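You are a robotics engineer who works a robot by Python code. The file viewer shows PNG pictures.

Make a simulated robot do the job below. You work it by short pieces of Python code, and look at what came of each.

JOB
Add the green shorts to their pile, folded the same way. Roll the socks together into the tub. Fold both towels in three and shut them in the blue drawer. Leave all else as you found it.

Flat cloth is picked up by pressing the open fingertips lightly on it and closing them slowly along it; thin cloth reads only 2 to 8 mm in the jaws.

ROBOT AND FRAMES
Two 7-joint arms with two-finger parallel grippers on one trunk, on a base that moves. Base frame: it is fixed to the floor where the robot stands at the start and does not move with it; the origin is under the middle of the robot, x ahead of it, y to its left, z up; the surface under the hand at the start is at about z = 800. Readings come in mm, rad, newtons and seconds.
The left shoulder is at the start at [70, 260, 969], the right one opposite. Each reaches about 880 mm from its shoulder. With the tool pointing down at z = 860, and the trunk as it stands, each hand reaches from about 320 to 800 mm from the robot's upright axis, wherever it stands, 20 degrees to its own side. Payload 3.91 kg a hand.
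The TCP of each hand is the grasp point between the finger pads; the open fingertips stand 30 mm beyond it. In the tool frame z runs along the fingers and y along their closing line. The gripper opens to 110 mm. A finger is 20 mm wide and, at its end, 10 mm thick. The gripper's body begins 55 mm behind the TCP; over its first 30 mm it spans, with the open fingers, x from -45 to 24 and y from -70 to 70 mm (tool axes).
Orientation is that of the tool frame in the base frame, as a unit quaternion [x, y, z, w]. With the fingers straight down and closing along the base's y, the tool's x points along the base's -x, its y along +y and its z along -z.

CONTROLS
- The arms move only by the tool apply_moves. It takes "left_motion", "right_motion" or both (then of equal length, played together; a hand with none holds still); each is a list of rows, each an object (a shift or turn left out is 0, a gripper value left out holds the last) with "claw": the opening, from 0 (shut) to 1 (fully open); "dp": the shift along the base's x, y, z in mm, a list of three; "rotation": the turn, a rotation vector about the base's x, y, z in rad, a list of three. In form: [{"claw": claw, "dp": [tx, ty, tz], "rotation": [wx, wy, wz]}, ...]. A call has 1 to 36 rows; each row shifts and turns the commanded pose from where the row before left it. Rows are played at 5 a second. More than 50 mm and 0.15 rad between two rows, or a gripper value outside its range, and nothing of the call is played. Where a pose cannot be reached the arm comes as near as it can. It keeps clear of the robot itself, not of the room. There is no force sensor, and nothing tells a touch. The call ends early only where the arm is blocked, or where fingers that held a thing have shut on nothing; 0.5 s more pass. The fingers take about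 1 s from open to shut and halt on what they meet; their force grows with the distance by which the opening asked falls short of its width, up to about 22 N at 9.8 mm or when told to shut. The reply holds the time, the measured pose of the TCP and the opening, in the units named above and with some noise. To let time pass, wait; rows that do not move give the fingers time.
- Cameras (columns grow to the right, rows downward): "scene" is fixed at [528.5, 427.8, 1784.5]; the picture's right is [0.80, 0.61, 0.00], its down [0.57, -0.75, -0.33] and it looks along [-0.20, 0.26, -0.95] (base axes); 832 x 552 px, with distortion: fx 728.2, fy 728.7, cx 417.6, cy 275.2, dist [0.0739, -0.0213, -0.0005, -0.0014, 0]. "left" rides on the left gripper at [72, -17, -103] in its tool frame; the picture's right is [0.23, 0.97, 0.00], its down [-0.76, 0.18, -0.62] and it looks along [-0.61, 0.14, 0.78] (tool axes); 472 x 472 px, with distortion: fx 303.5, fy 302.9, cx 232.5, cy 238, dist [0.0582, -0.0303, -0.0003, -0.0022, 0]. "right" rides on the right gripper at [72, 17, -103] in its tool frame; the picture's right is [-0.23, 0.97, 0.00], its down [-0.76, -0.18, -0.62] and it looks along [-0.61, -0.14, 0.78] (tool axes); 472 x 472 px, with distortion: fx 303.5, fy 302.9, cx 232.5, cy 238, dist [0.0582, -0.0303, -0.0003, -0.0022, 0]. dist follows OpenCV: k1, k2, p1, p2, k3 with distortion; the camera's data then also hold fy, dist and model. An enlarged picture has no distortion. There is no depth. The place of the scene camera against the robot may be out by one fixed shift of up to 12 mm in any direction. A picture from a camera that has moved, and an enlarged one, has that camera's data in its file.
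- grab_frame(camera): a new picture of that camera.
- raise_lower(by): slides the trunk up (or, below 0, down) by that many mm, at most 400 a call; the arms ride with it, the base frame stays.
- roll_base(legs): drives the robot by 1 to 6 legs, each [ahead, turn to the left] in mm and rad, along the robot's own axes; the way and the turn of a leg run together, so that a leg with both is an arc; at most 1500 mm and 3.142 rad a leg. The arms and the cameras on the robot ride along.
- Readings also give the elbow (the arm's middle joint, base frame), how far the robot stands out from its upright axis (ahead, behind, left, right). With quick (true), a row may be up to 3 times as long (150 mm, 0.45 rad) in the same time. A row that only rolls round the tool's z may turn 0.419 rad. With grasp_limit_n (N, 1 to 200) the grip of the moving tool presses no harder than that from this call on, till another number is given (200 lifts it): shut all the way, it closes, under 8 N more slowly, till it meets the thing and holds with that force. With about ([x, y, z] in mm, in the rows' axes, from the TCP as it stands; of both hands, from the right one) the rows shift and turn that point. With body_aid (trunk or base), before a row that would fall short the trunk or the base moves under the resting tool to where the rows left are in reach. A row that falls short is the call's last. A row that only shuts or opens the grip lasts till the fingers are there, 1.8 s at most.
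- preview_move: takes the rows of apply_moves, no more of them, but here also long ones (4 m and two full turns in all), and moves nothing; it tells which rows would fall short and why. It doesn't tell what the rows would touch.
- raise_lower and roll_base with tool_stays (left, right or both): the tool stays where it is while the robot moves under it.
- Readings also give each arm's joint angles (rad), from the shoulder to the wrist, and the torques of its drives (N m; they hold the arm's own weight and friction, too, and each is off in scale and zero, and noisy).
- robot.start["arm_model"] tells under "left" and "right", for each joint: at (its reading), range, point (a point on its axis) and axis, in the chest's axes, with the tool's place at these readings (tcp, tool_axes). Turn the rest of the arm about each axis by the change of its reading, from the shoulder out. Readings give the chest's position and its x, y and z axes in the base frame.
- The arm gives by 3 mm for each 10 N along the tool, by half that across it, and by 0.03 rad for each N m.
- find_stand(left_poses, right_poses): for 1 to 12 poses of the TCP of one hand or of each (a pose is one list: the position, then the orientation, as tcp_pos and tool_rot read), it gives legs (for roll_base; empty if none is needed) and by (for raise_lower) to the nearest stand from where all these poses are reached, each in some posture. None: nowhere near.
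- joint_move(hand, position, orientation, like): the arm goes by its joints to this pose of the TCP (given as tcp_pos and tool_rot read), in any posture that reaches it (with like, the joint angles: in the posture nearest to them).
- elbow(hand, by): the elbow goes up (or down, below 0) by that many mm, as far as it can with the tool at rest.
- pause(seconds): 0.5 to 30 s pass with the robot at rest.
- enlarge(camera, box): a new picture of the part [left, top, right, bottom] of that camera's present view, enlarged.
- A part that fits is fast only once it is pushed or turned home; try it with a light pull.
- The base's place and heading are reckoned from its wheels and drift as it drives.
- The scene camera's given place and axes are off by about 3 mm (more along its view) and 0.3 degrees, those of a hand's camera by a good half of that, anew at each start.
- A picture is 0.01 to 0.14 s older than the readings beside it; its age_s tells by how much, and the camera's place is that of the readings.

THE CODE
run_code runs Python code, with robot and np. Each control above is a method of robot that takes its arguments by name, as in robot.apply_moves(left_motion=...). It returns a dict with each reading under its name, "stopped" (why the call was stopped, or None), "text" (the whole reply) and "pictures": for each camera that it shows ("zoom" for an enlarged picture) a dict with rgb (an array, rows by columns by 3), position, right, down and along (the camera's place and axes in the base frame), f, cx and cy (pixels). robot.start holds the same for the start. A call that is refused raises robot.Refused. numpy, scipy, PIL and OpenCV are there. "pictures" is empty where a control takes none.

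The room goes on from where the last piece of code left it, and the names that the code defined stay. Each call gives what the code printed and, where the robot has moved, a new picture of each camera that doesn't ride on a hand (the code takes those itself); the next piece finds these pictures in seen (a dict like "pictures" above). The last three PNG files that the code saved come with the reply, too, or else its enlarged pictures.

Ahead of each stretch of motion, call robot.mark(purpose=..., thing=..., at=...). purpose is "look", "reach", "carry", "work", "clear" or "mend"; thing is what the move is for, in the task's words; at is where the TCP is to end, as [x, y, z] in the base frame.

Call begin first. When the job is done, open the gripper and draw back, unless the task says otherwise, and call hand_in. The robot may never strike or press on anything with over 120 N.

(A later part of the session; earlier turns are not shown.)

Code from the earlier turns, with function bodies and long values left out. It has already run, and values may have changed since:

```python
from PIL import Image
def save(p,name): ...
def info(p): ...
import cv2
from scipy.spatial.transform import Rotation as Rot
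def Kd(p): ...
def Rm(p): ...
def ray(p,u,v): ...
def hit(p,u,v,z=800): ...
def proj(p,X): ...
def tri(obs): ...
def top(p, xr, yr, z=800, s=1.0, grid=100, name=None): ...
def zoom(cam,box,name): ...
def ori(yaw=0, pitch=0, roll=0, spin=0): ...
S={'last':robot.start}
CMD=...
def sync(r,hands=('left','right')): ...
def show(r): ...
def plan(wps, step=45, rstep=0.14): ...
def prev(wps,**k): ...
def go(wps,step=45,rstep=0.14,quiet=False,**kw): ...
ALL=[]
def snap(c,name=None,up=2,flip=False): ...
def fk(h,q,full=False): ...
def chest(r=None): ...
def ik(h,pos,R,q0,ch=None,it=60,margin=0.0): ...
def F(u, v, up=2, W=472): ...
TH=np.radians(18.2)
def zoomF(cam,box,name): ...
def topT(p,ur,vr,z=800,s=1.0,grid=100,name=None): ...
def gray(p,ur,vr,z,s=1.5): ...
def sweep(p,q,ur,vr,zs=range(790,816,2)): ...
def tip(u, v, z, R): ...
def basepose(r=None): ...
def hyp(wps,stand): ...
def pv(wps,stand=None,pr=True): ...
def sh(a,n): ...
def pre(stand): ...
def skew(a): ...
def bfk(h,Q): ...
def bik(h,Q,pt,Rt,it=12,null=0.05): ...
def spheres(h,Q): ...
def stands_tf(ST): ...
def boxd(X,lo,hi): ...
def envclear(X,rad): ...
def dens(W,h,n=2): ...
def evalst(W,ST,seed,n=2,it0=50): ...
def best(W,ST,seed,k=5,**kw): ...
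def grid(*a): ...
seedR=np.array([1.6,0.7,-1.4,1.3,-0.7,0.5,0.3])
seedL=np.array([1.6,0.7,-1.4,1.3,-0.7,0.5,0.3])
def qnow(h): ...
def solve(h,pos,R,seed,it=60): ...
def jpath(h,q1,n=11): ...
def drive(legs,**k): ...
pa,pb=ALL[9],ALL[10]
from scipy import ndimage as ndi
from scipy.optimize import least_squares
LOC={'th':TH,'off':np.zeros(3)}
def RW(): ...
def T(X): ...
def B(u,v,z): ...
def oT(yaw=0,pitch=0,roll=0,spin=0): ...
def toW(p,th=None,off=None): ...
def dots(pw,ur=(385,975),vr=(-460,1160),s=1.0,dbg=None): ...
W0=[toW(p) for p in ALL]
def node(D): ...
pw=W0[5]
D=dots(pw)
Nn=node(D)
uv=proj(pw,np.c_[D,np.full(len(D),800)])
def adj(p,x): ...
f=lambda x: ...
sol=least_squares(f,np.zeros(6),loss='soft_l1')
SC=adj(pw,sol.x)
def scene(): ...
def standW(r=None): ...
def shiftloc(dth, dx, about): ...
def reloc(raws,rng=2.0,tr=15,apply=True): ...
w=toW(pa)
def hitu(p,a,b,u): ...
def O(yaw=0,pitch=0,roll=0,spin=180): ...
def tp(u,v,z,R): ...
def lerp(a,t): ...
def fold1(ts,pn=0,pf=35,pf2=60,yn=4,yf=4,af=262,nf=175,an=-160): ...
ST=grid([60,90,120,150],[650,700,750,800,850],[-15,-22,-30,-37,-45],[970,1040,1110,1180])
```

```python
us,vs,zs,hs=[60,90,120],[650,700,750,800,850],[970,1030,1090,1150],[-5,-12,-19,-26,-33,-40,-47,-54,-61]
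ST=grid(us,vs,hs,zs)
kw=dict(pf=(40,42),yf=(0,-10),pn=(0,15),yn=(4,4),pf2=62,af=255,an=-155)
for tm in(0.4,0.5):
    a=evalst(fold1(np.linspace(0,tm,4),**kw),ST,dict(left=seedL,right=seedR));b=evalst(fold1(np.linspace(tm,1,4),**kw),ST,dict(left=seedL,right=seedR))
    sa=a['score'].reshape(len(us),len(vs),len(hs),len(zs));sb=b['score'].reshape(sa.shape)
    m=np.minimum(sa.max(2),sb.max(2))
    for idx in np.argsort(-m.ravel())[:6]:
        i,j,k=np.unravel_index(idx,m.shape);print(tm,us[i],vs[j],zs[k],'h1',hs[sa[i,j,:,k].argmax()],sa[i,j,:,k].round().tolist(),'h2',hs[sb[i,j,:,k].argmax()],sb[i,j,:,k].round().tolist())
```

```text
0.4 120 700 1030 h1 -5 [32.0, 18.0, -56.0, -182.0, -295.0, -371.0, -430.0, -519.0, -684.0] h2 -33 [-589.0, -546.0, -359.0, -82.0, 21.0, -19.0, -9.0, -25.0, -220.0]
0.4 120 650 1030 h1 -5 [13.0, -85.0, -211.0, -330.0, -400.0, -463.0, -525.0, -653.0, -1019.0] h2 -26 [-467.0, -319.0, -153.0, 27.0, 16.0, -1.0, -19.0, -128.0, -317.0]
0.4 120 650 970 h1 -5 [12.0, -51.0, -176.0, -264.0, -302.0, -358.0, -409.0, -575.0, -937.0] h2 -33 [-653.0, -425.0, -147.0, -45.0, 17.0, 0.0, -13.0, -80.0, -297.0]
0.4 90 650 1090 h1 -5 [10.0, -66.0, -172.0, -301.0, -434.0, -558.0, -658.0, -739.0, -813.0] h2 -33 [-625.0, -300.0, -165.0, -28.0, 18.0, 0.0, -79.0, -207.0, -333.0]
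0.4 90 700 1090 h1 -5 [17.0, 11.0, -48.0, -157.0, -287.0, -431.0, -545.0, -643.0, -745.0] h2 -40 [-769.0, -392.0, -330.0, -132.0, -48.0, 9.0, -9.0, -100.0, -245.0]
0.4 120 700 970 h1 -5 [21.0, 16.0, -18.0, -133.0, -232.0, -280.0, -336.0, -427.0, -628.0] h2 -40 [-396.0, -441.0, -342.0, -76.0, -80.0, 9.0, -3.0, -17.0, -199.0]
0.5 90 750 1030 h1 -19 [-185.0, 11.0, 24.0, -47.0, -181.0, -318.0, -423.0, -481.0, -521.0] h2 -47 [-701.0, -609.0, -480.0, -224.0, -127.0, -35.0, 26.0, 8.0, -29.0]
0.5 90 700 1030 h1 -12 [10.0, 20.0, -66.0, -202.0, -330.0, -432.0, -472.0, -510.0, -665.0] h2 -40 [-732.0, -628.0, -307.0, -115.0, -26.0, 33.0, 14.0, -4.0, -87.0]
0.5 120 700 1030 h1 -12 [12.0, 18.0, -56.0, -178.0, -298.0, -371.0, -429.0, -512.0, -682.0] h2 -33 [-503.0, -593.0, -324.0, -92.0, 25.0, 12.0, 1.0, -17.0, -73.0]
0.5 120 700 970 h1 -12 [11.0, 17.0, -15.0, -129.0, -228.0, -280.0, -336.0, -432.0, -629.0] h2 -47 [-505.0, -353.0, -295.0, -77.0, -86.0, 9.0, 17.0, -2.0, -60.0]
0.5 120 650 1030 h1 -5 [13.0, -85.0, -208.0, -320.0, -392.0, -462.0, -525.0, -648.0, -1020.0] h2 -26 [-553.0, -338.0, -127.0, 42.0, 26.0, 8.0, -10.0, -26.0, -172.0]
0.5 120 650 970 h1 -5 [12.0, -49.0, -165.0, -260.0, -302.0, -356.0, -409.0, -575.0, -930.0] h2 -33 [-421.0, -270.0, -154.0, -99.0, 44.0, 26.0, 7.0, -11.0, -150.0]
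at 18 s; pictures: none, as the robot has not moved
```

```python
def laydown(yf=(45,15),pf=(95,42),yn=(10,0),pn=(70,25),v0=1105,z0=1085,sp=180):
    W=[]
    for t in np.linspace(0,1,6):
        v=v0+(818-v0)*t; z=z0+(835-z0)*t
        W.append({'right':tp(900,v,z,O(lerp(yf,t),lerp(pf,t),0,sp)),'left':tp(660,v,z,O(lerp(yn,t),lerp(pn,t),0,sp))})
    return W
ST=grid([60,105,150],[600,650,710,780],[20,30,40,50,60],[970,1040,1110])
for kw in[{},dict(yf=(45,30),yn=(0,-10),pn=(60,35)),dict(yf=(60,40),pf=(90,45),yn=(10,10),pn=(50,35))]:
    print(kw);r=best(laydown(**kw),ST,dict(left=seedL,right=seedR),k=4)
def cgrasp(pl_=0,pr_=0):
    return [{'left':tp(*sh(30,-20),z,O(-86,pl_)),'right':tp(*sh(30,-265),z,O(-86,pr_))} for z in(850,803,900)]
ST=grid([105],[710],[-10,-20,-30,-40,-50],[970,1040,1110])
for kw in[{},dict(pl_=15,pr_=20)]:
    r=best(cgrasp(**kw),ST,dict(left=seedL,right=seedR),k=4)
```

```text
{}
[  60.  780.   20. 1040.] score -10.0 arms 11.0 ('l', 'err', 0.0, 'mar', 0.02, 'env', 79.0, 'tr', 22.0) ('r', 'err', 0.0, 'mar', 0.4, 'env', -30.0, 'tr', 82.0)
[  60.  780.   20. 1110.] score -10.0 arms 11.0 ('l', 'err', 0.0, 'mar', 0.02, 'env', 79.0, 'tr', 30.0) ('r', 'err', 0.0, 'mar', 0.46, 'env', -30.0, 'tr', 81.0)
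[ 60. 780.  20. 970.] score -10.0 arms 11.0 ('l', 'err', 0.0, 'mar', 0.02, 'env', 79.0, 'tr', 11.0) ('r', 'err', 0.0, 'mar', 0.33, 'env', -30.0, 'tr', 77.0)
[  60.  710.   30. 1110.] score -10.0 arms 12.0 ('l', 'err', 1.0, 'mar', 0.0, 'env', 79.0, 'tr', 30.0) ('r', 'err', 0.0, 'mar', 0.42, 'env', -30.0, 'tr', 94.0)
left [ 1.9   0.4  -1.72  1.77 -0.76 -0.72 -0.75] [ 1.55 -0.4  -1.54  0.94 -1.27 -0.34 -0.82]
right [ 1.55  0.16 -1.77  0.8   0.2  -0.39 -1.47] [ 1.37  0.55 -1.3   1.18 -1.04 -0.73 -0.98]
{'yf': (45, 30), 'yn': (0, -10), 'pn': (60, 35)}
[  60.  600.   40. 1040.] score -10.0 arms 65.0 ('l', 'err', 0.0, 'mar', 0.14, 'env', 76.0, 'tr', 41.0) ('r', 'err', 0.0, 'mar', 0.38, 'env', -30.0, 'tr', 81.0)
[  60.  600.   40. 1110.] score -10.0 arms 65.0 ('l', 'err', 0.0, 'mar', 0.14, 'env', 76.0, 'tr', 45.0) ('r', 'err', 0.0, 'mar', 0.33, 'env', -30.0, 'tr', 79.0)
[  60.  650.   40. 1110.] score -10.0 arms 65.0 ('l', 'err', 0.0, 'mar', 0.05, 'env', 76.0, 'tr', 35.0) ('r', 'err', 0.0, 'mar', 0.56, 'env', -30.0, 'tr', 111.0)
[  60.  650.   40. 1040.] score -10.0 arms 65.0 ('l', 'err', 0.0, 'mar', 0.05, 'env', 76.0, 'tr', 31.0) ('r', 'err', 0.0, 'mar', 0.43, 'env', -30.0, 'tr', 111.0)
left [ 2.01  0.24 -1.76  1.13 -0.65  0.1  -1.15] [ 1.78 -0.26 -1.78  1.17 -0.89 -0.06 -0.95]
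right [ 1.64  0.06 -1.78  0.42  0.05 -0.28 -1.37] [ 1.58  0.66 -1.5   1.21 -1.05 -0.48 -1.  ]
{'yf': (60, 40), 'pf': (90, 45), 'yn': (10, 10), 'pn': (50, 35)}
[  60.  780.   20. 1040.] score -10.0 arms 83.0 ('l', 'err', 0.0, 'mar', 0.0, 'env', 73.0, 'tr', 21.0) ('r', 'err', 0.0, 'mar', 0.46, 'env', -30.0, 'tr', 80.0)
[  60.  710.   30. 1110.] score -10.0 arms 83.0 ('l', 'err', 0.0, 'mar', 0.0, 'env', 73.0, 'tr', 30.0) ('r', 'err', 0.0, 'mar', 0.6, 'env', -30.0, 'tr', 98.0)
[ 60. 780.  20. 970.] score -10.0 arms 83.0 ('l', 'err', 0.0, 'mar', 0.0, 'env', 73.0, 'tr', 9.0) ('r', 'err', 0.0, 'mar', 0.39, 'env', -30.0, 'tr', 70.0)
[  60.  780.   20. 1110.] score -10.0 arms 83.0 ('l', 'err', 0.0, 'mar', 0.0, 'env', 73.0, 'tr', 29.0) ('r', 'err', 0.0, 'mar', 0.46, 'env', -30.0, 'tr', 82.0)
left [ 2.33  0.16 -1.9   1.24 -0.98  0.16 -0.68] [ 1.92 -0.4  -1.63  1.14 -1.31 -0.2  -0.36]
right [ 1.79  0.14 -1.72  0.56 -0.1   0.13 -1.35] [ 1.8   0.7  -1.74  1.31 -0.89 -0.16 -1.14]
[ 105.  710.  -20. 1110.] score -6.0 arms 65.0 ('l', 'err', 0.0, 'mar', 0.02, 'env', 10.0, 'tr', 25.0) ('r', 'err', 10.0, 'mar', 0.0, 'env', -2.0, 'tr', 83.0)
[ 105.  710.  -20. 1040.] score -83.0 arms 51.0 ('l', 'err', 0.0, 'mar', 0.0, 'env', 10.0, 'tr', 14.0) ('r', 'err', 49.0, 'mar', 0.0, 'env', 3.0, 'tr', 72.0)
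[105. 710. -20. 970.] score -167.0 arms 44.0 ('l', 'err', 8.0, 'mar', 0.0, 'env', 12.0, 'tr', 3.0) ('r', 'err', 84.0, 'mar', 0.0, 'env', 22.0, 'tr', 68.0)
[ 105.  710.  -30. 1110.] score -172.0 arms 53.0 ('l', 'err', 0.0, 'mar', 0.33, 'env', 10.0, 'tr', 58.0) ('r', 'err', 93.0, 'mar', 0.0, 'env', 24.0, 'tr', 56.0)
left [ 1.86 -0.38 -2.33  0.81 -1.05  0.77 -1.43] [ 1.95 -0.38 -2.35  0.82 -1.06  0.87 -1.43]
right [ 1.74  0.04 -2.57  0.5  -1.15  0.93  0.16] [ 1.86  0.07 -2.57  0.63 -1.14  0.95  0.21]
[ 105.  710.  -20. 1040.] score 24.0 arms 34.0 ('l', 'err', 0.0, 'mar', 0.32, 'env', 16.0, 'tr', 49.0) ('r', 'err', 0.0, 'mar', 0.06, 'env', 4.0, 'tr', 66.0)
[ 105.  710.  -20. 1110.] score 24.0 arms 51.0 ('l', 'err', 0.0, 'mar', 0.33, 'env', 16.0, 'tr', 60.0) ('r', 'err', 0.0, 'mar', 0.12, 'env', 4.0, 'tr', 77.0)
[ 105.  710.  -10. 1110.] score 17.0 arms 59.0 ('l', 'err', 0.0, 'mar', 0.02, 'env', 16.0, 'tr', 28.0) ('r', 'err', 0.0, 'mar', 0.13, 'env', 4.0, 'tr', 115.0)
[ 105.  710.  -10. 1040.] score 16.0 arms 53.0 ('l', 'err', 0.0, 'mar', 0.02, 'env', 16.0, 'tr', 18.0) ('r', 'err', 0.0, 'mar', 0.09, 'env', 4.0, 'tr', 105.0)
left [ 1.97 -0.07 -2.03  1.22 -0.95  0.49 -1.29] [ 2.05 -0.08 -2.01  1.17 -1.    0.58 -1.31]
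right [ 1.9   0.02 -2.4   0.75 -1.34  0.48  0.24] [ 1.97 -0.03 -2.5   0.67 -1.38  0.63  0.17]
at 18 s; pictures: none, as the robot has not moved
```

```python
def drive(legs,**k):
    h0=basepose()[1];c0=standW()[0]
    r=robot.roll_base(legs=[[float(a),float(np.radians(b))] for a,b in legs],**k); sync(r); show(r)
    print('  stand (odometry)',standW()[0].round(),round(standW()[1],1),r['stands out'])
    if r['stopped']: print(r['text'])
    return r
def lift(by,**k):
    r=robot.raise_lower(by=float(by),**k);sync(r);show(r);return r
def show(r):
    S['last']=r
    print('t',r.get('time_s'),'stopped:',r.get('stopped'),'chest z',r['chest position'][2])
    for h in('left','right'):
        R=(RW()*Rot.from_quat(r[h+'_tool_rot'])).as_matrix();p=T(r[h+'_tcp_pos'])
        print(' ',h,'tip',(p+30*R[:,2]).round(1),'z',R[:,2].round(2),'y',R[:,1].round(2),'w',r[h+'_grip_width'],'elb',T(r[h+'_elbow']).round(),'q',np.round(r[h+'_joint angles'],2))
robot.mark(purpose='reach',thing='green shorts (drive to the stand before them)',at=B(460,750,1030).tolist())
lift(70)
r=drive([(711,-4),(0,-90)])
a=snap('left','a.png');b=snap('right','b.png')
```

```text
t 19.9 stopped: None chest z 1038.7
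  left tip [-220.3  457.5 1001.5] z [ 0.39  0.17 -0.91] y [-0.41  0.91 -0.  ] w 110.0 elb [-540.  290. 1196.] q [ 2.39  1.03 -1.73  2.23 -1.26  0.56  1.92]
  right tip [ 233.5  428.5 1079.9] z [ 0.16 -0.08 -0.98] y [ 0.45  0.9  -0.  ] w 110.0 elb [ 313.  217. 1374.] q [ 2.71  0.13 -2.31  1.69 -1.28  1.08 -1.63]
t 27.7 stopped: None chest z 1038.7
  left tip [ 586.2  869.5 1002.4] z [ 0.12 -0.41 -0.91] y [ 0.96  0.29 -0.  ] w 110.0 elb [ 459. 1207. 1196.] q [ 2.39  1.03 -1.73  2.22 -1.26  0.56  1.92]
  right tip [ 502.5  422.5 1080.9] z [-0.1  -0.15 -0.98] y [ 0.83 -0.55  0.  ] w 110.0 elb [ 282.  370. 1374.] q [ 2.72  0.13 -2.31  1.69 -1.28  1.08 -1.63]
  stand (odometry) [109. 706.] -13.1 [520.0, 280.0, 640.0, 360.0]
pic 11 left [ 162. 1102. 1092.]
pic 12 right [ 363.  655. 1199.]
at 28 s; pictures: scene, a.png, b.png
```

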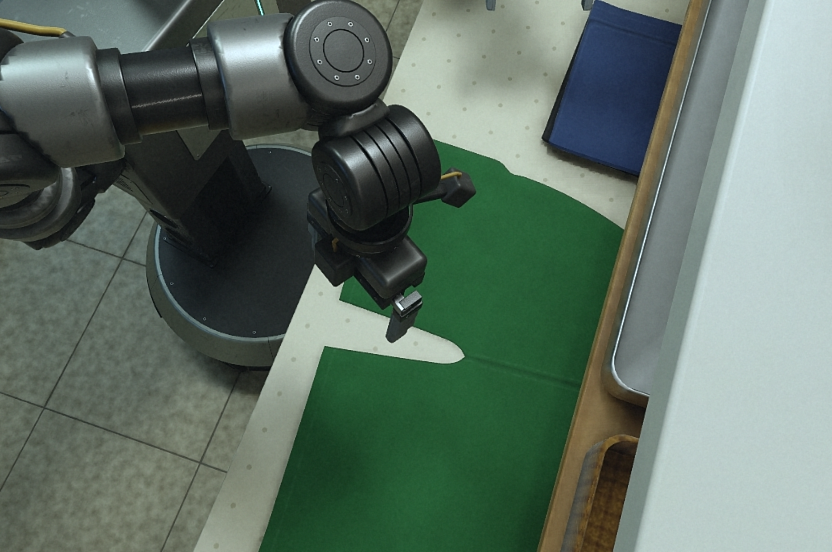

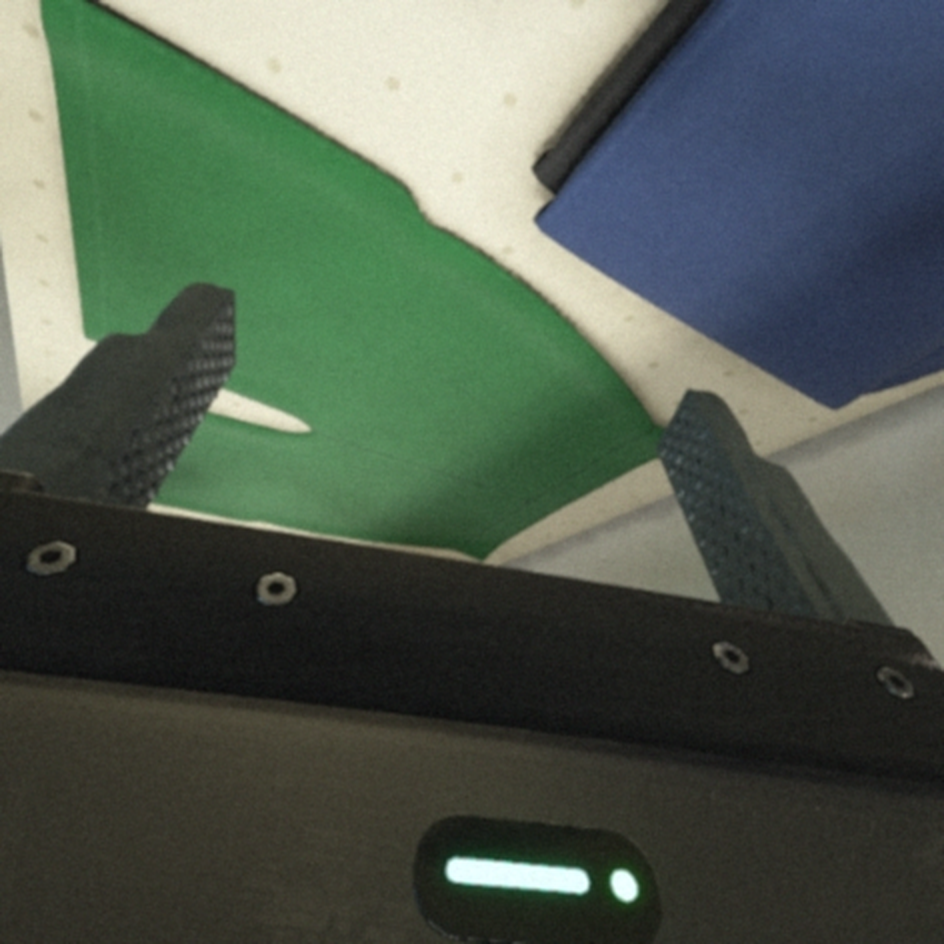

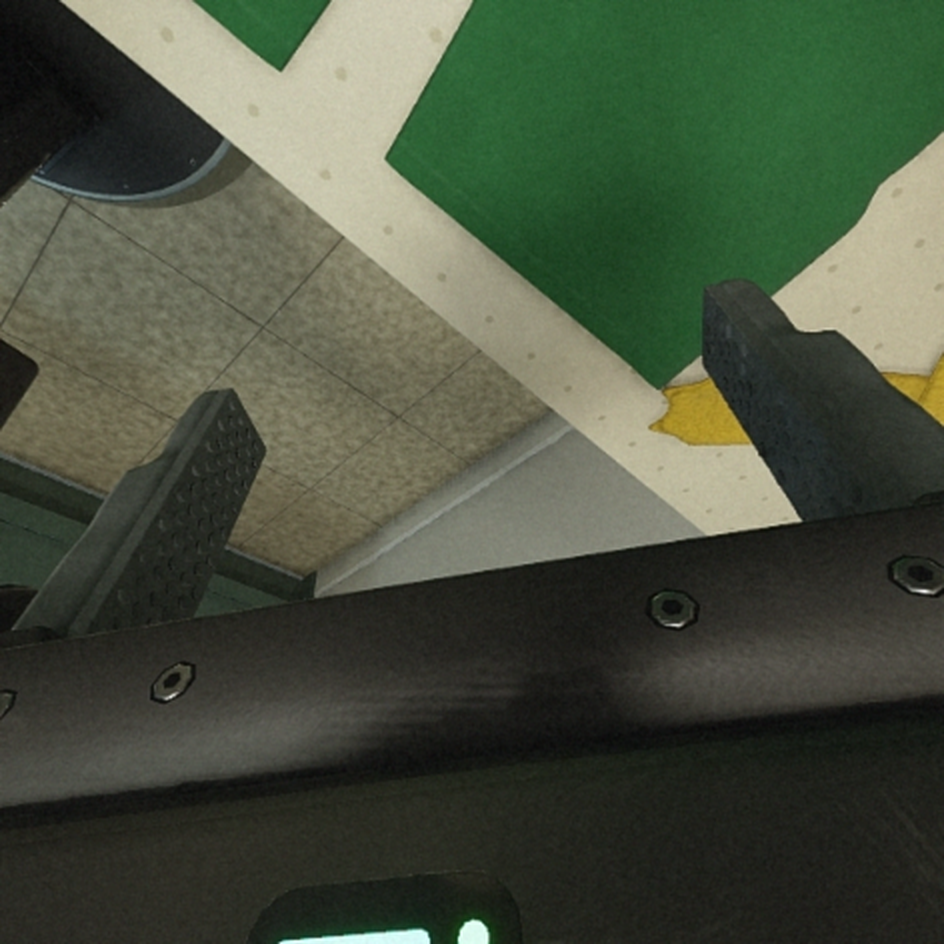

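```python
shiftloc(np.radians(2.0),[0,0],standW()[0])
reloc([a,b])
w=toW(b);print('corners',hit(w,193,79,802).round(),hit(w,141,35,802).round(),hit(w,330,194,802).round())
print('thing on floor',hit(w,157,297,0).round(),hit(w,157,286,0).round(),hit(w,5,230,0).round(),hit(w,285,213,0).round())
wl=toW(a)
top(wl,(380,1000),(250,1000),z=802,s=1.3,name='a.png')
def toB(wps):
    out=[]
    for w in wps:
        d=dict(w)
        for h in('left','right'):
            if h in w:
                t=list(w[h])+[None]*2
                d[h]=(None if t[0] is None else B(*t[0]),None if t[1] is None else RW().inv()*t[1],t[2])
        out.append(d)
    return out
def hypW(wps,stand):
    (u,v),h,cz=standW();su,sv,sh_,sz=stand;Rr=Rot.from_euler('z',h-sh_,degrees=True);out=[]
    for w in wps:
        d=dict(w)
        for hd in('left','right'):
            if hd in w:
                t=list(w[hd])+[None]*2
                d[hd]=(None if t[0] is None else np.array([u,v,cz])+Rr.apply(np.array(t[0])-[su,sv,sz]),None if t[1] is None else Rr*t[1],t[2])
        out.append(d)
    return out
def pw_(wps): return pv(toB(wps))
def gow(wps,**k): return go(toB(wps),**k)
def cur(h): return T(CMD[h][0]),RW()*CMD[h][1]
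def here(): (u,v),h,cz=standW();return [u,v,h,cz]
def sim(W,n=3):
    hs=[h for h in('left','right') if any(h in w for w in W)];st={h:cur(h) for h in('left','right')};W2=[dict(st)]
    for w in W:
        for h in hs:
            if h in w: st[h]=(st[h][0] if w[h][0] is None else w[h][0],st[h][1] if w[h][1] is None else w[h][1])
        W2.append(dict(st))
    r=evalst(W2,[here()],{h:qnow(h) for h in st},n=n,it0=3)
    print('arms',r['arms'][::n,0].round().tolist())
    for h in hs: print(h,'err',r[h]['errs'][::n,0].round().tolist(),'env',r[h]['envs'][::n,0].round().tolist(),'min',r[h]['env'].round(),'q end',r[h]['Q'][-1,0].round(2))
    return r
kw=dict(pf=(40,42),yf=(0,-10),pn=(0,15),yn=(4,4),pf2=62,af=255,an=-155)
F1=fold1([0,.17,.33,.5],**kw)
up=lambda t,dz:(t[0]+[0,0,dz],t[1])
W=[dict(left=tp(740,760,920,O(0,35,0,-130)),right=tp(470,620,950,O(0,0,0,-160))),{h:up(F1[0][h],60) for h in F1[0]}]+F1
pw_(W);sim(W)
```

```text
reloc dots 27 / 28 dth -0.2 shift [-4.2  0.9] rms 2.02
  stand [104. 706.] -11.3
corners [442. 422. 802.] [437. 491. 802.] [463. 137. 802.]
thing on floor [-1183.  -546.     0.] [-1061.  -460.     0.] [-1131.   461.     0.] [   1. -551.    0.]
None every row is in reach
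arms [334.0, 51.0, 24.0, 39.0, 53.0, 42.0, 72.0]
left err [0.0, 0.0, 0.0, 0.0, 0.0, 0.0, 0.0] env [90.0, 57.0, 0.0, 44.0, 32.0, 31.0, 32.0] min [0.] q end [ 1.7  -0.3  -1.74  0.67 -0.96 -0.7  -0.65]
right err [0.0, 0.0, 0.0, 0.0, 0.0, 0.0, 0.0] env [138.0, 165.0, 155.0, 95.0, 186.0, 175.0, 167.0] min [95.] q end [ 2.53  0.47 -1.96  2.22 -1.09  0.59 -0.09]
at 28 s; pictures: scene, a.png
```

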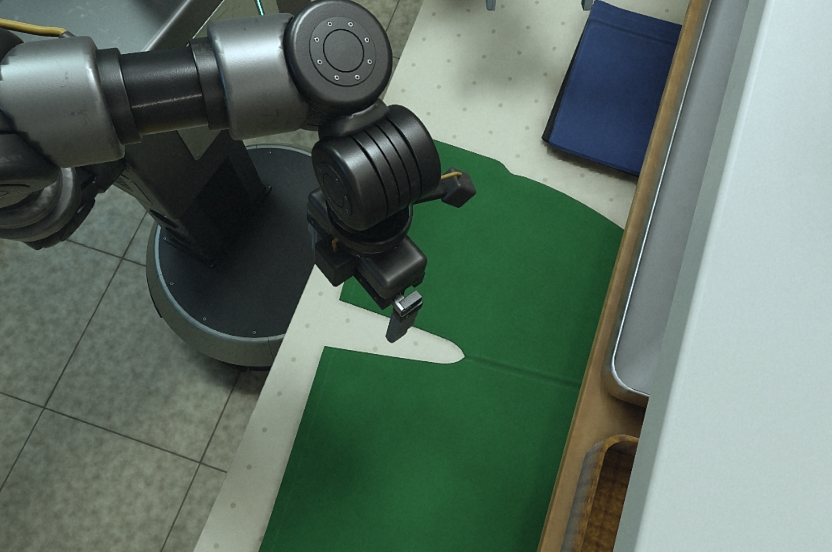

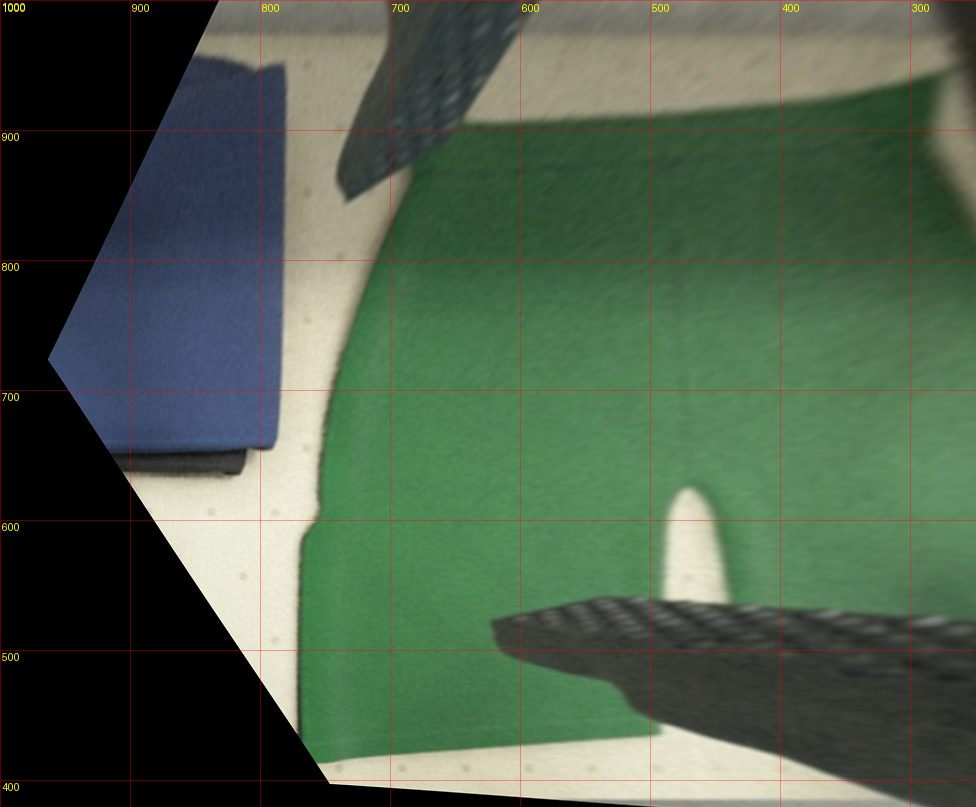

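```python
def zoomR(cam,box,name,size=800,flip=False):
    p=robot.enlarge(camera=cam,box=[float(x) for x in box])['pictures']['zoom'];im=Image.fromarray(p['rgb'])
    im=im.resize((size,int(size*im.height/im.width)),Image.LANCZOS)
    if flip: im=im.rotate(180)
    im.save(name);return p
zoomR('left',[0,0,90,90],'a.png');zoomR('left',[180,60,300,180],'b.png');zoomR('scene',[300,280,400,370],'c.png')
```

```text
at 28 s; pictures: a.png, b.png, c.png
```

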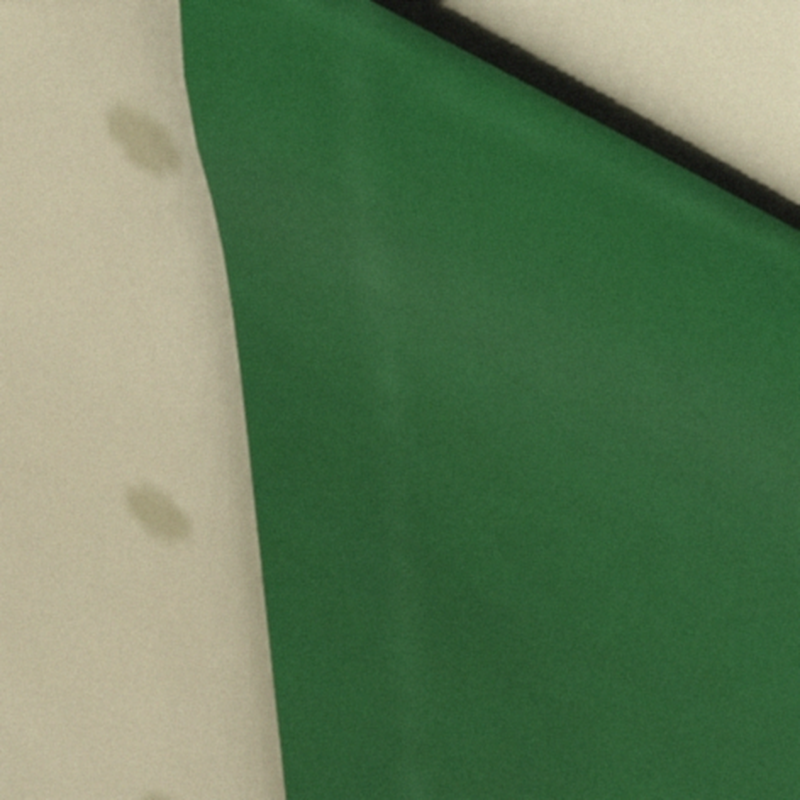

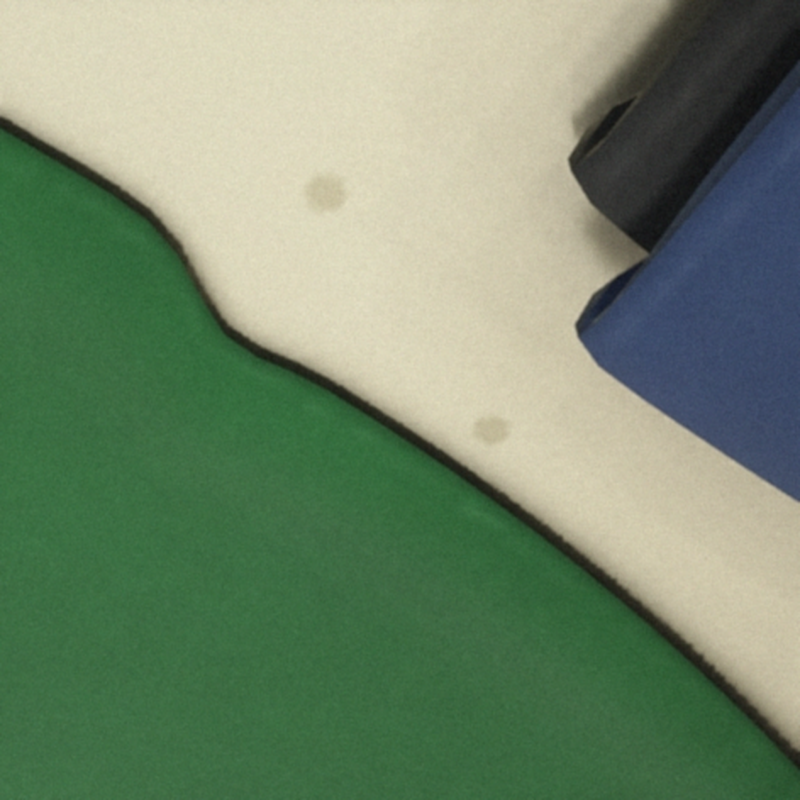

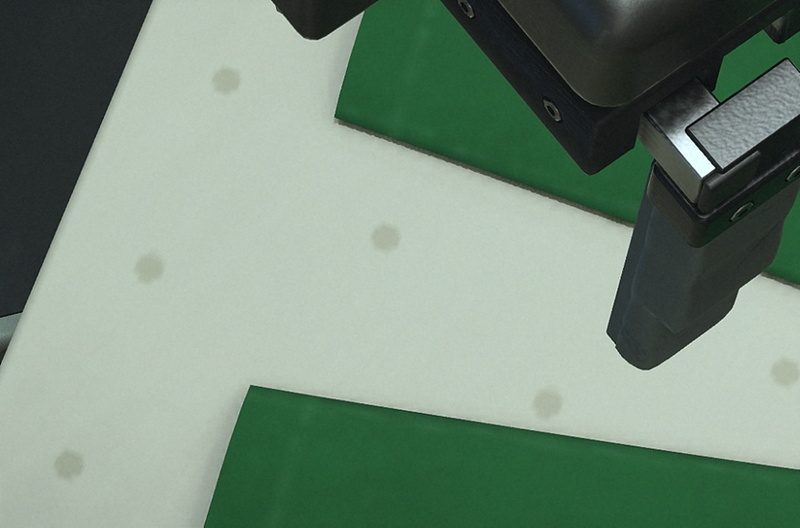

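```python
def wc(t,c): return (t[0],t[1],c)
Rf=O(0,40);Rn=O(4,0)
gF=np.array([878,652.]);gN=np.array([448,742.])
W=[dict(left=wc(tp(740,760,920,O(0,35,0,-130)),.7),right=wc(tp(470,620,940,O(0,0,0,-160)),.7)),
   dict(left=wc(tp(gF[0]-25,gF[1],850,Rf),.45),right=wc(tp(*gN,850,Rn),.45))]
if 'every row' in pw_(W):
    robot.mark(purpose='reach',thing='left edge of the green shorts, at waist and hem',at=B(*gF,830).tolist())
    gow(W)
    a=snap('left','a.png');b=snap('right','b.png')
    reloc([a,b],rng=.5,tr=6,apply=False)
    Image.fromarray(np.hstack([np.array(top(toW(a),(780,990),(560,770),803,3,grid=20)),np.array(top(toW(b),(340,550),(630,840),803,3,grid=20))])).save('c.png')
```

```text
None every row is in reach
t 31.8 stopped: None chest z 1038.5
  left tip [852.7 652.5 850.5] z [ 0.65 -0.   -0.76] y [-0. -1. -0.] w 49.4 elb [ 572.  852. 1162.] q [ 1.95  0.   -2.18  1.27 -1.03 -0.16 -0.08]
  right tip [447.9 742.4 849.8] z [-0. -0. -1.] y [ 0.07 -1.    0.  ] w 49.1 elb [ 438.  515. 1235.] q [ 2.18 -0.3  -1.76  1.88 -1.03  0.44  0.4 ]
pic 13 left [550. 888. 999.]
pic 14 right [245. 851. 983.]
reloc dots 4 / 4 dth 0.03 shift [1.3 3.4] rms 1.24
at 32 s; pictures: scene, a.png, b.png, c.png
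```

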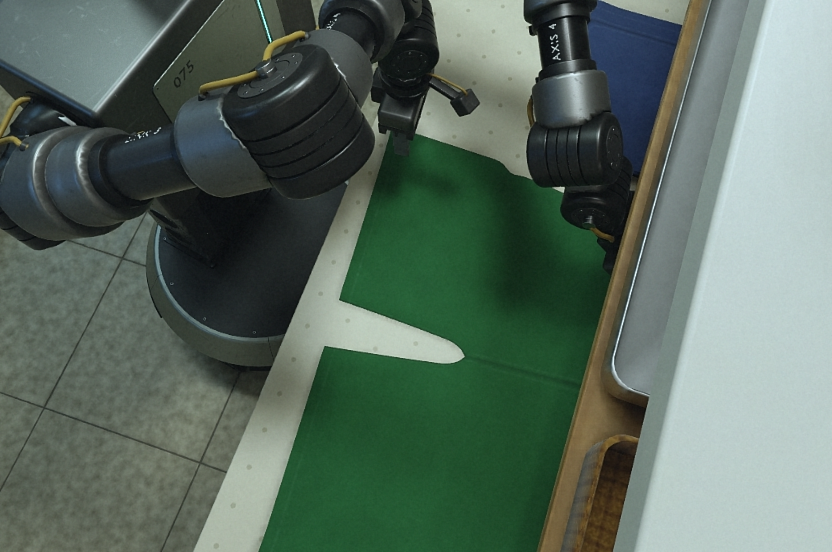

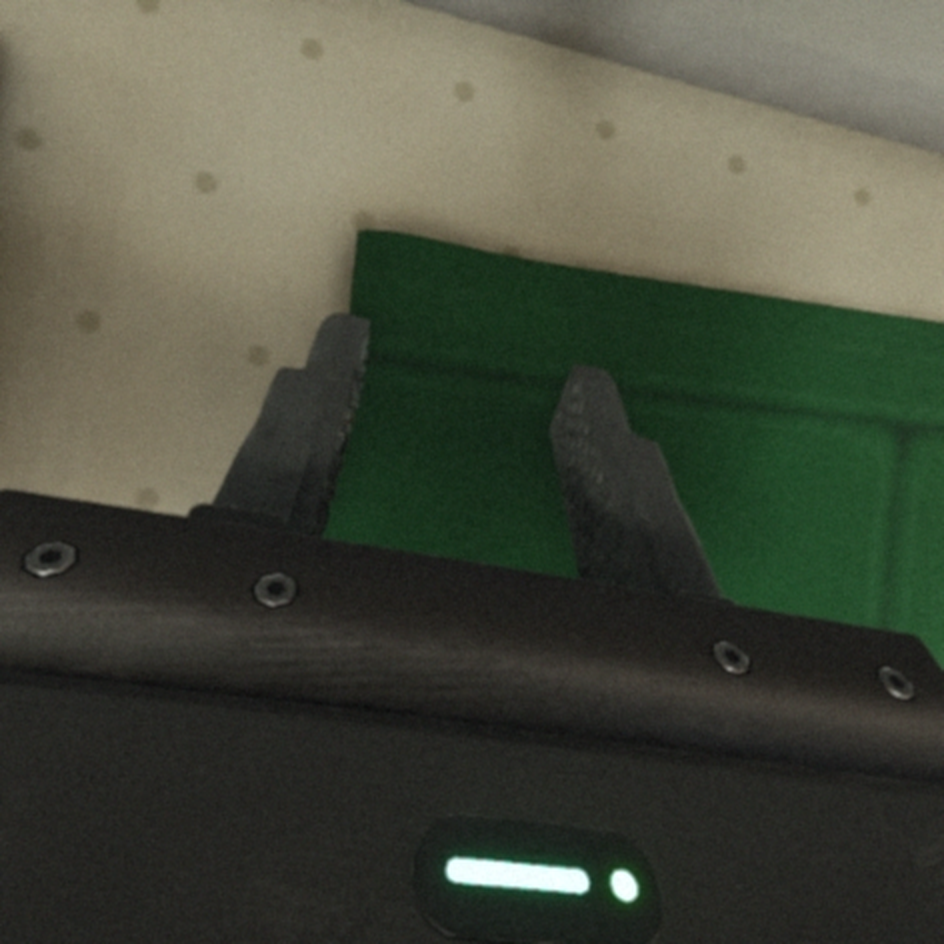

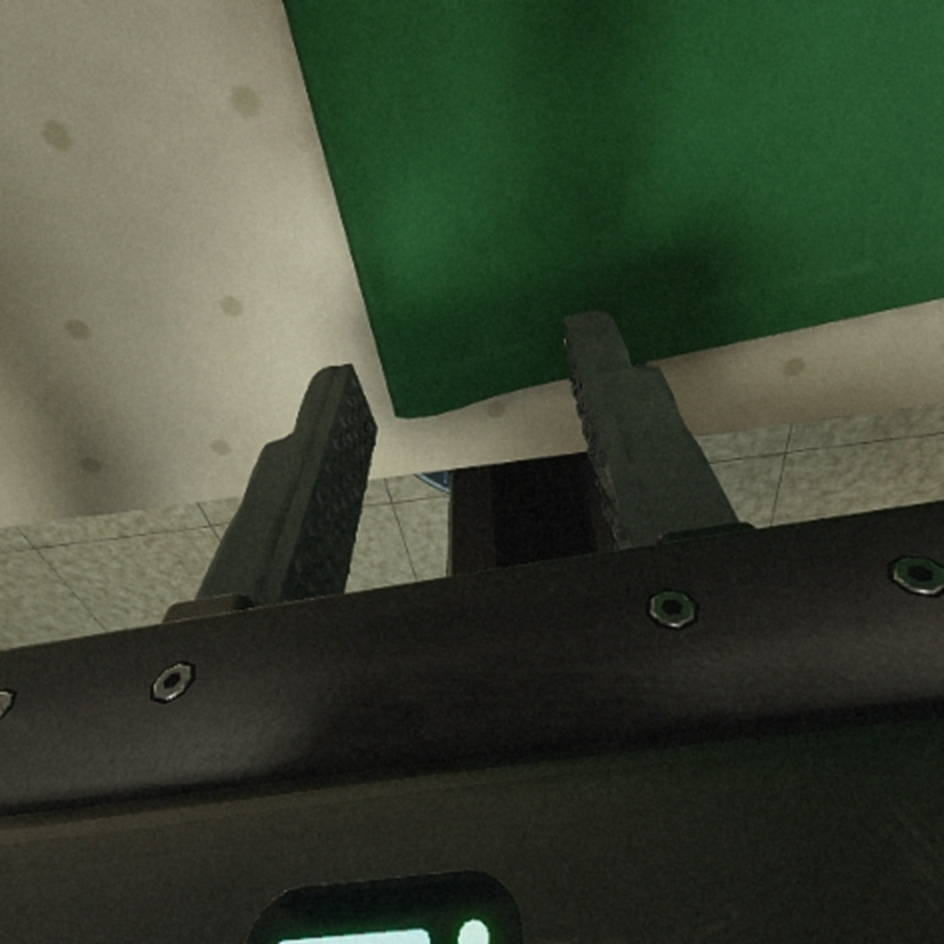

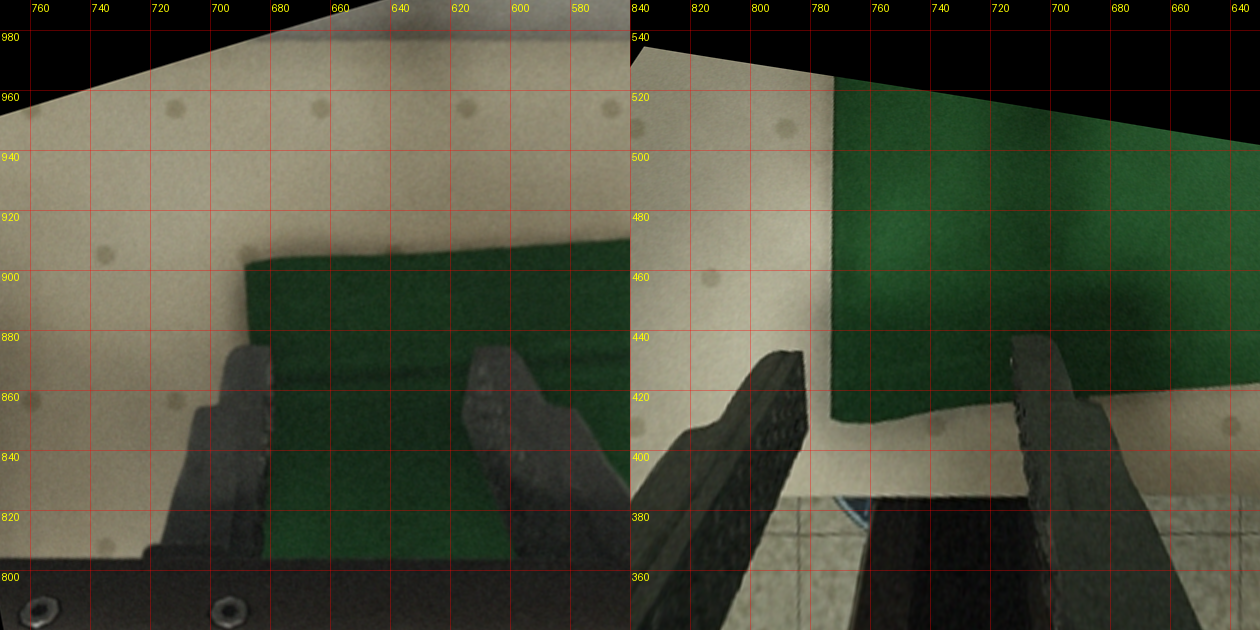

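```python
gF=np.array([885,657.]);gN=np.array([441,743.])
robot.mark(purpose='reach',thing='left edge of the green shorts: pinch',at=B(*gF,829).tolist())
tq0={h:np.array(S['last'][h+'_joint torques']) for h in('left','right')}
gow([dict(left=tp(*gF,815,Rf),right=tp(*gN,809,Rn)),dict(left=tp(*gF,805.5,Rf),right=tp(*gN,799.3,Rn),n=2)])
for h in tq0: print(h,(np.array(S['last'][h+'_joint torques'])-tq0[h]).round(1))
a=snap('left','a.png');b=snap('right','b.png')
```

```text
t 32.8 stopped: None chest z 1038.5
  left tip [884.9 657.4 809.3] z [ 0.65 -0.01 -0.76] y [-0. -1.  0.] w 49.1 elb [ 584.  849. 1116.] q [ 1.82  0.   -2.17  1.1  -0.97 -0.2  -0.22]
  right tip [440.9 743.4 802.2] z [ 0. -0. -1.] y [ 0.07 -1.    0.  ] w 48.9 elb [ 453.  527. 1203.] q [ 2.09 -0.34 -1.82  1.9  -1.01  0.33  0.43]
left [-3.7 -1.  -1.1  1.9  0.   0.7 -0.1]
right [-2.4 -3.5 -0.9  1.2  0.4  0.4  0.1]
pic 15 left [578. 903. 958.]
pic 16 right [238. 850. 935.]
at 33 s; pictures: scene, a.png, b.png
```

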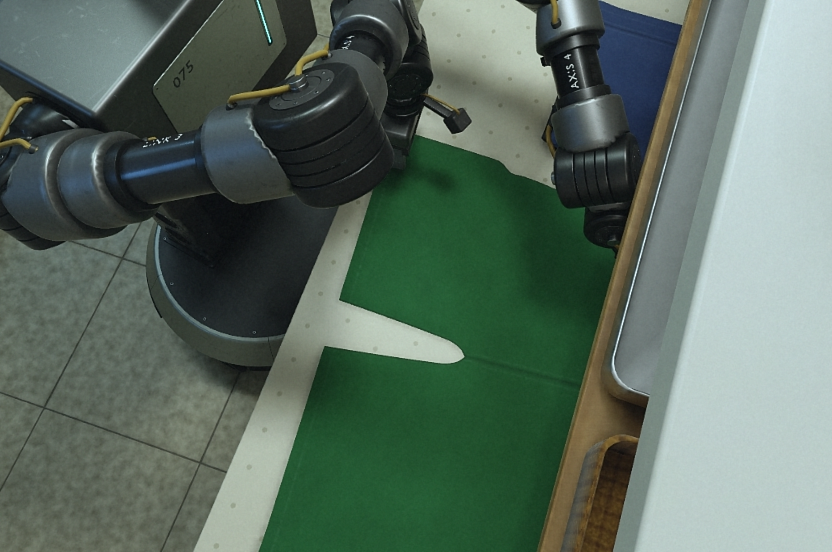

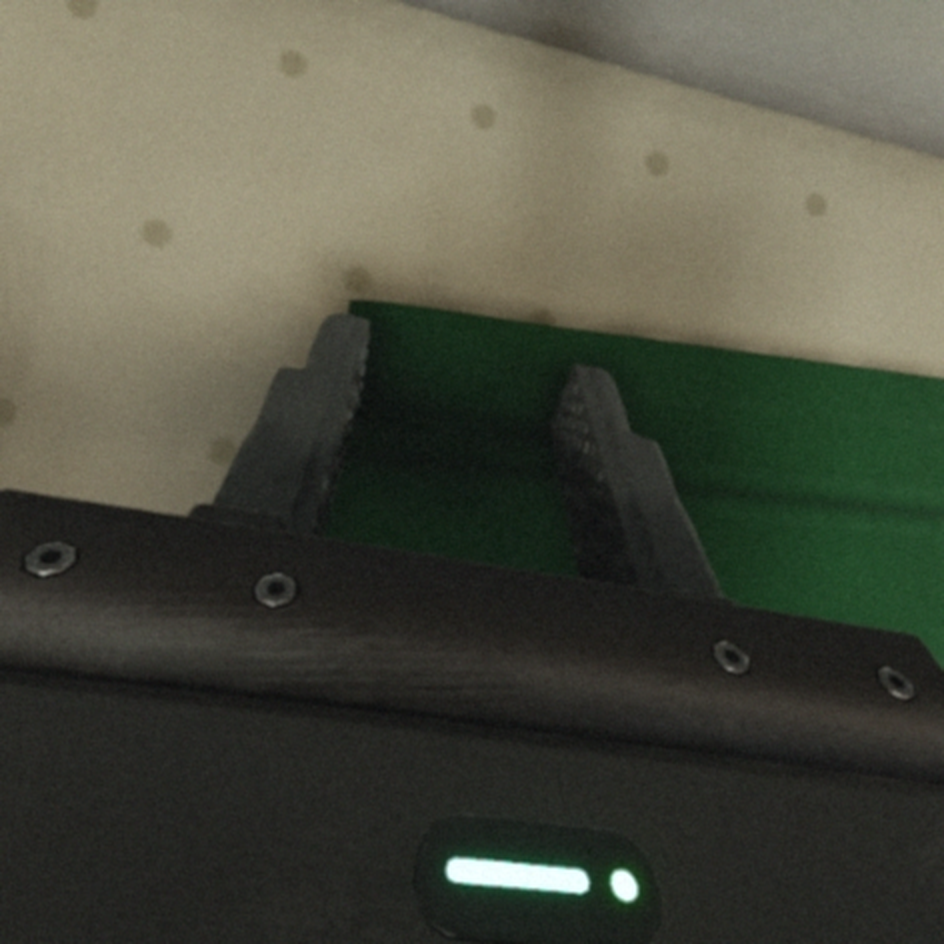

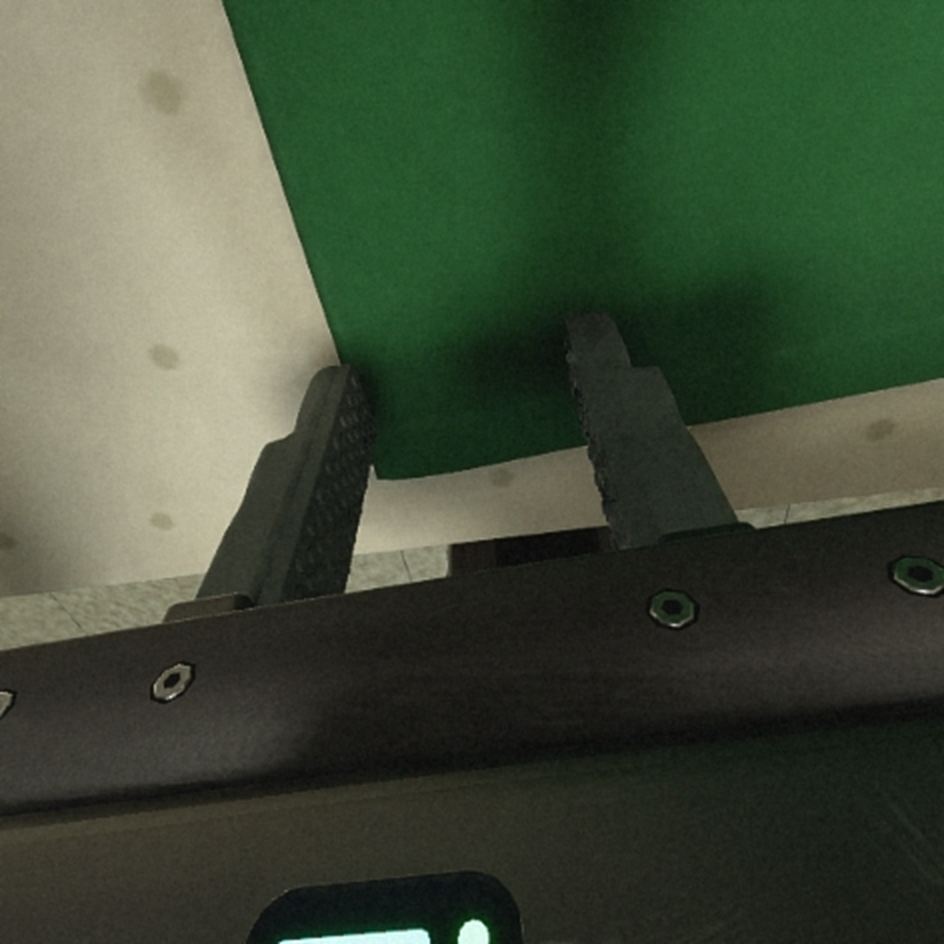

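```python
gow([dict(left=wc(tp(gF[0],gF[1]-20,806.3,Rf),0),right=wc(tp(gN[0]+1.5,gN[1]-20,799.8,Rn),0),n=7),dict(left=(None,None,0),right=(None,None,0),n=1)])
a=snap('left','a.png');b=snap('right','b.png')
```

```text
t 35.0 stopped: None chest z 1038.1
  left tip [883.6 639.5 809.9] z [ 0.65  0.01 -0.76] y [-0.   -1.   -0.01] w 4.4 elb [ 579.  827. 1110.] q [ 1.81 -0.06 -2.17  1.02 -1.   -0.17 -0.23]
  right tip [442.3 725.4 802.6] z [ 0.01  0.01 -1.  ] y [ 0.07 -1.   -0.01] w 2.3 elb [ 457.  507. 1204.] q [ 2.08 -0.28 -1.83  1.96 -1.    0.3   0.43]
pic 17 left [584. 884. 959.]
pic 18 right [245. 831. 936.]
at 35 s; pictures: scene, a.png, b.png
```

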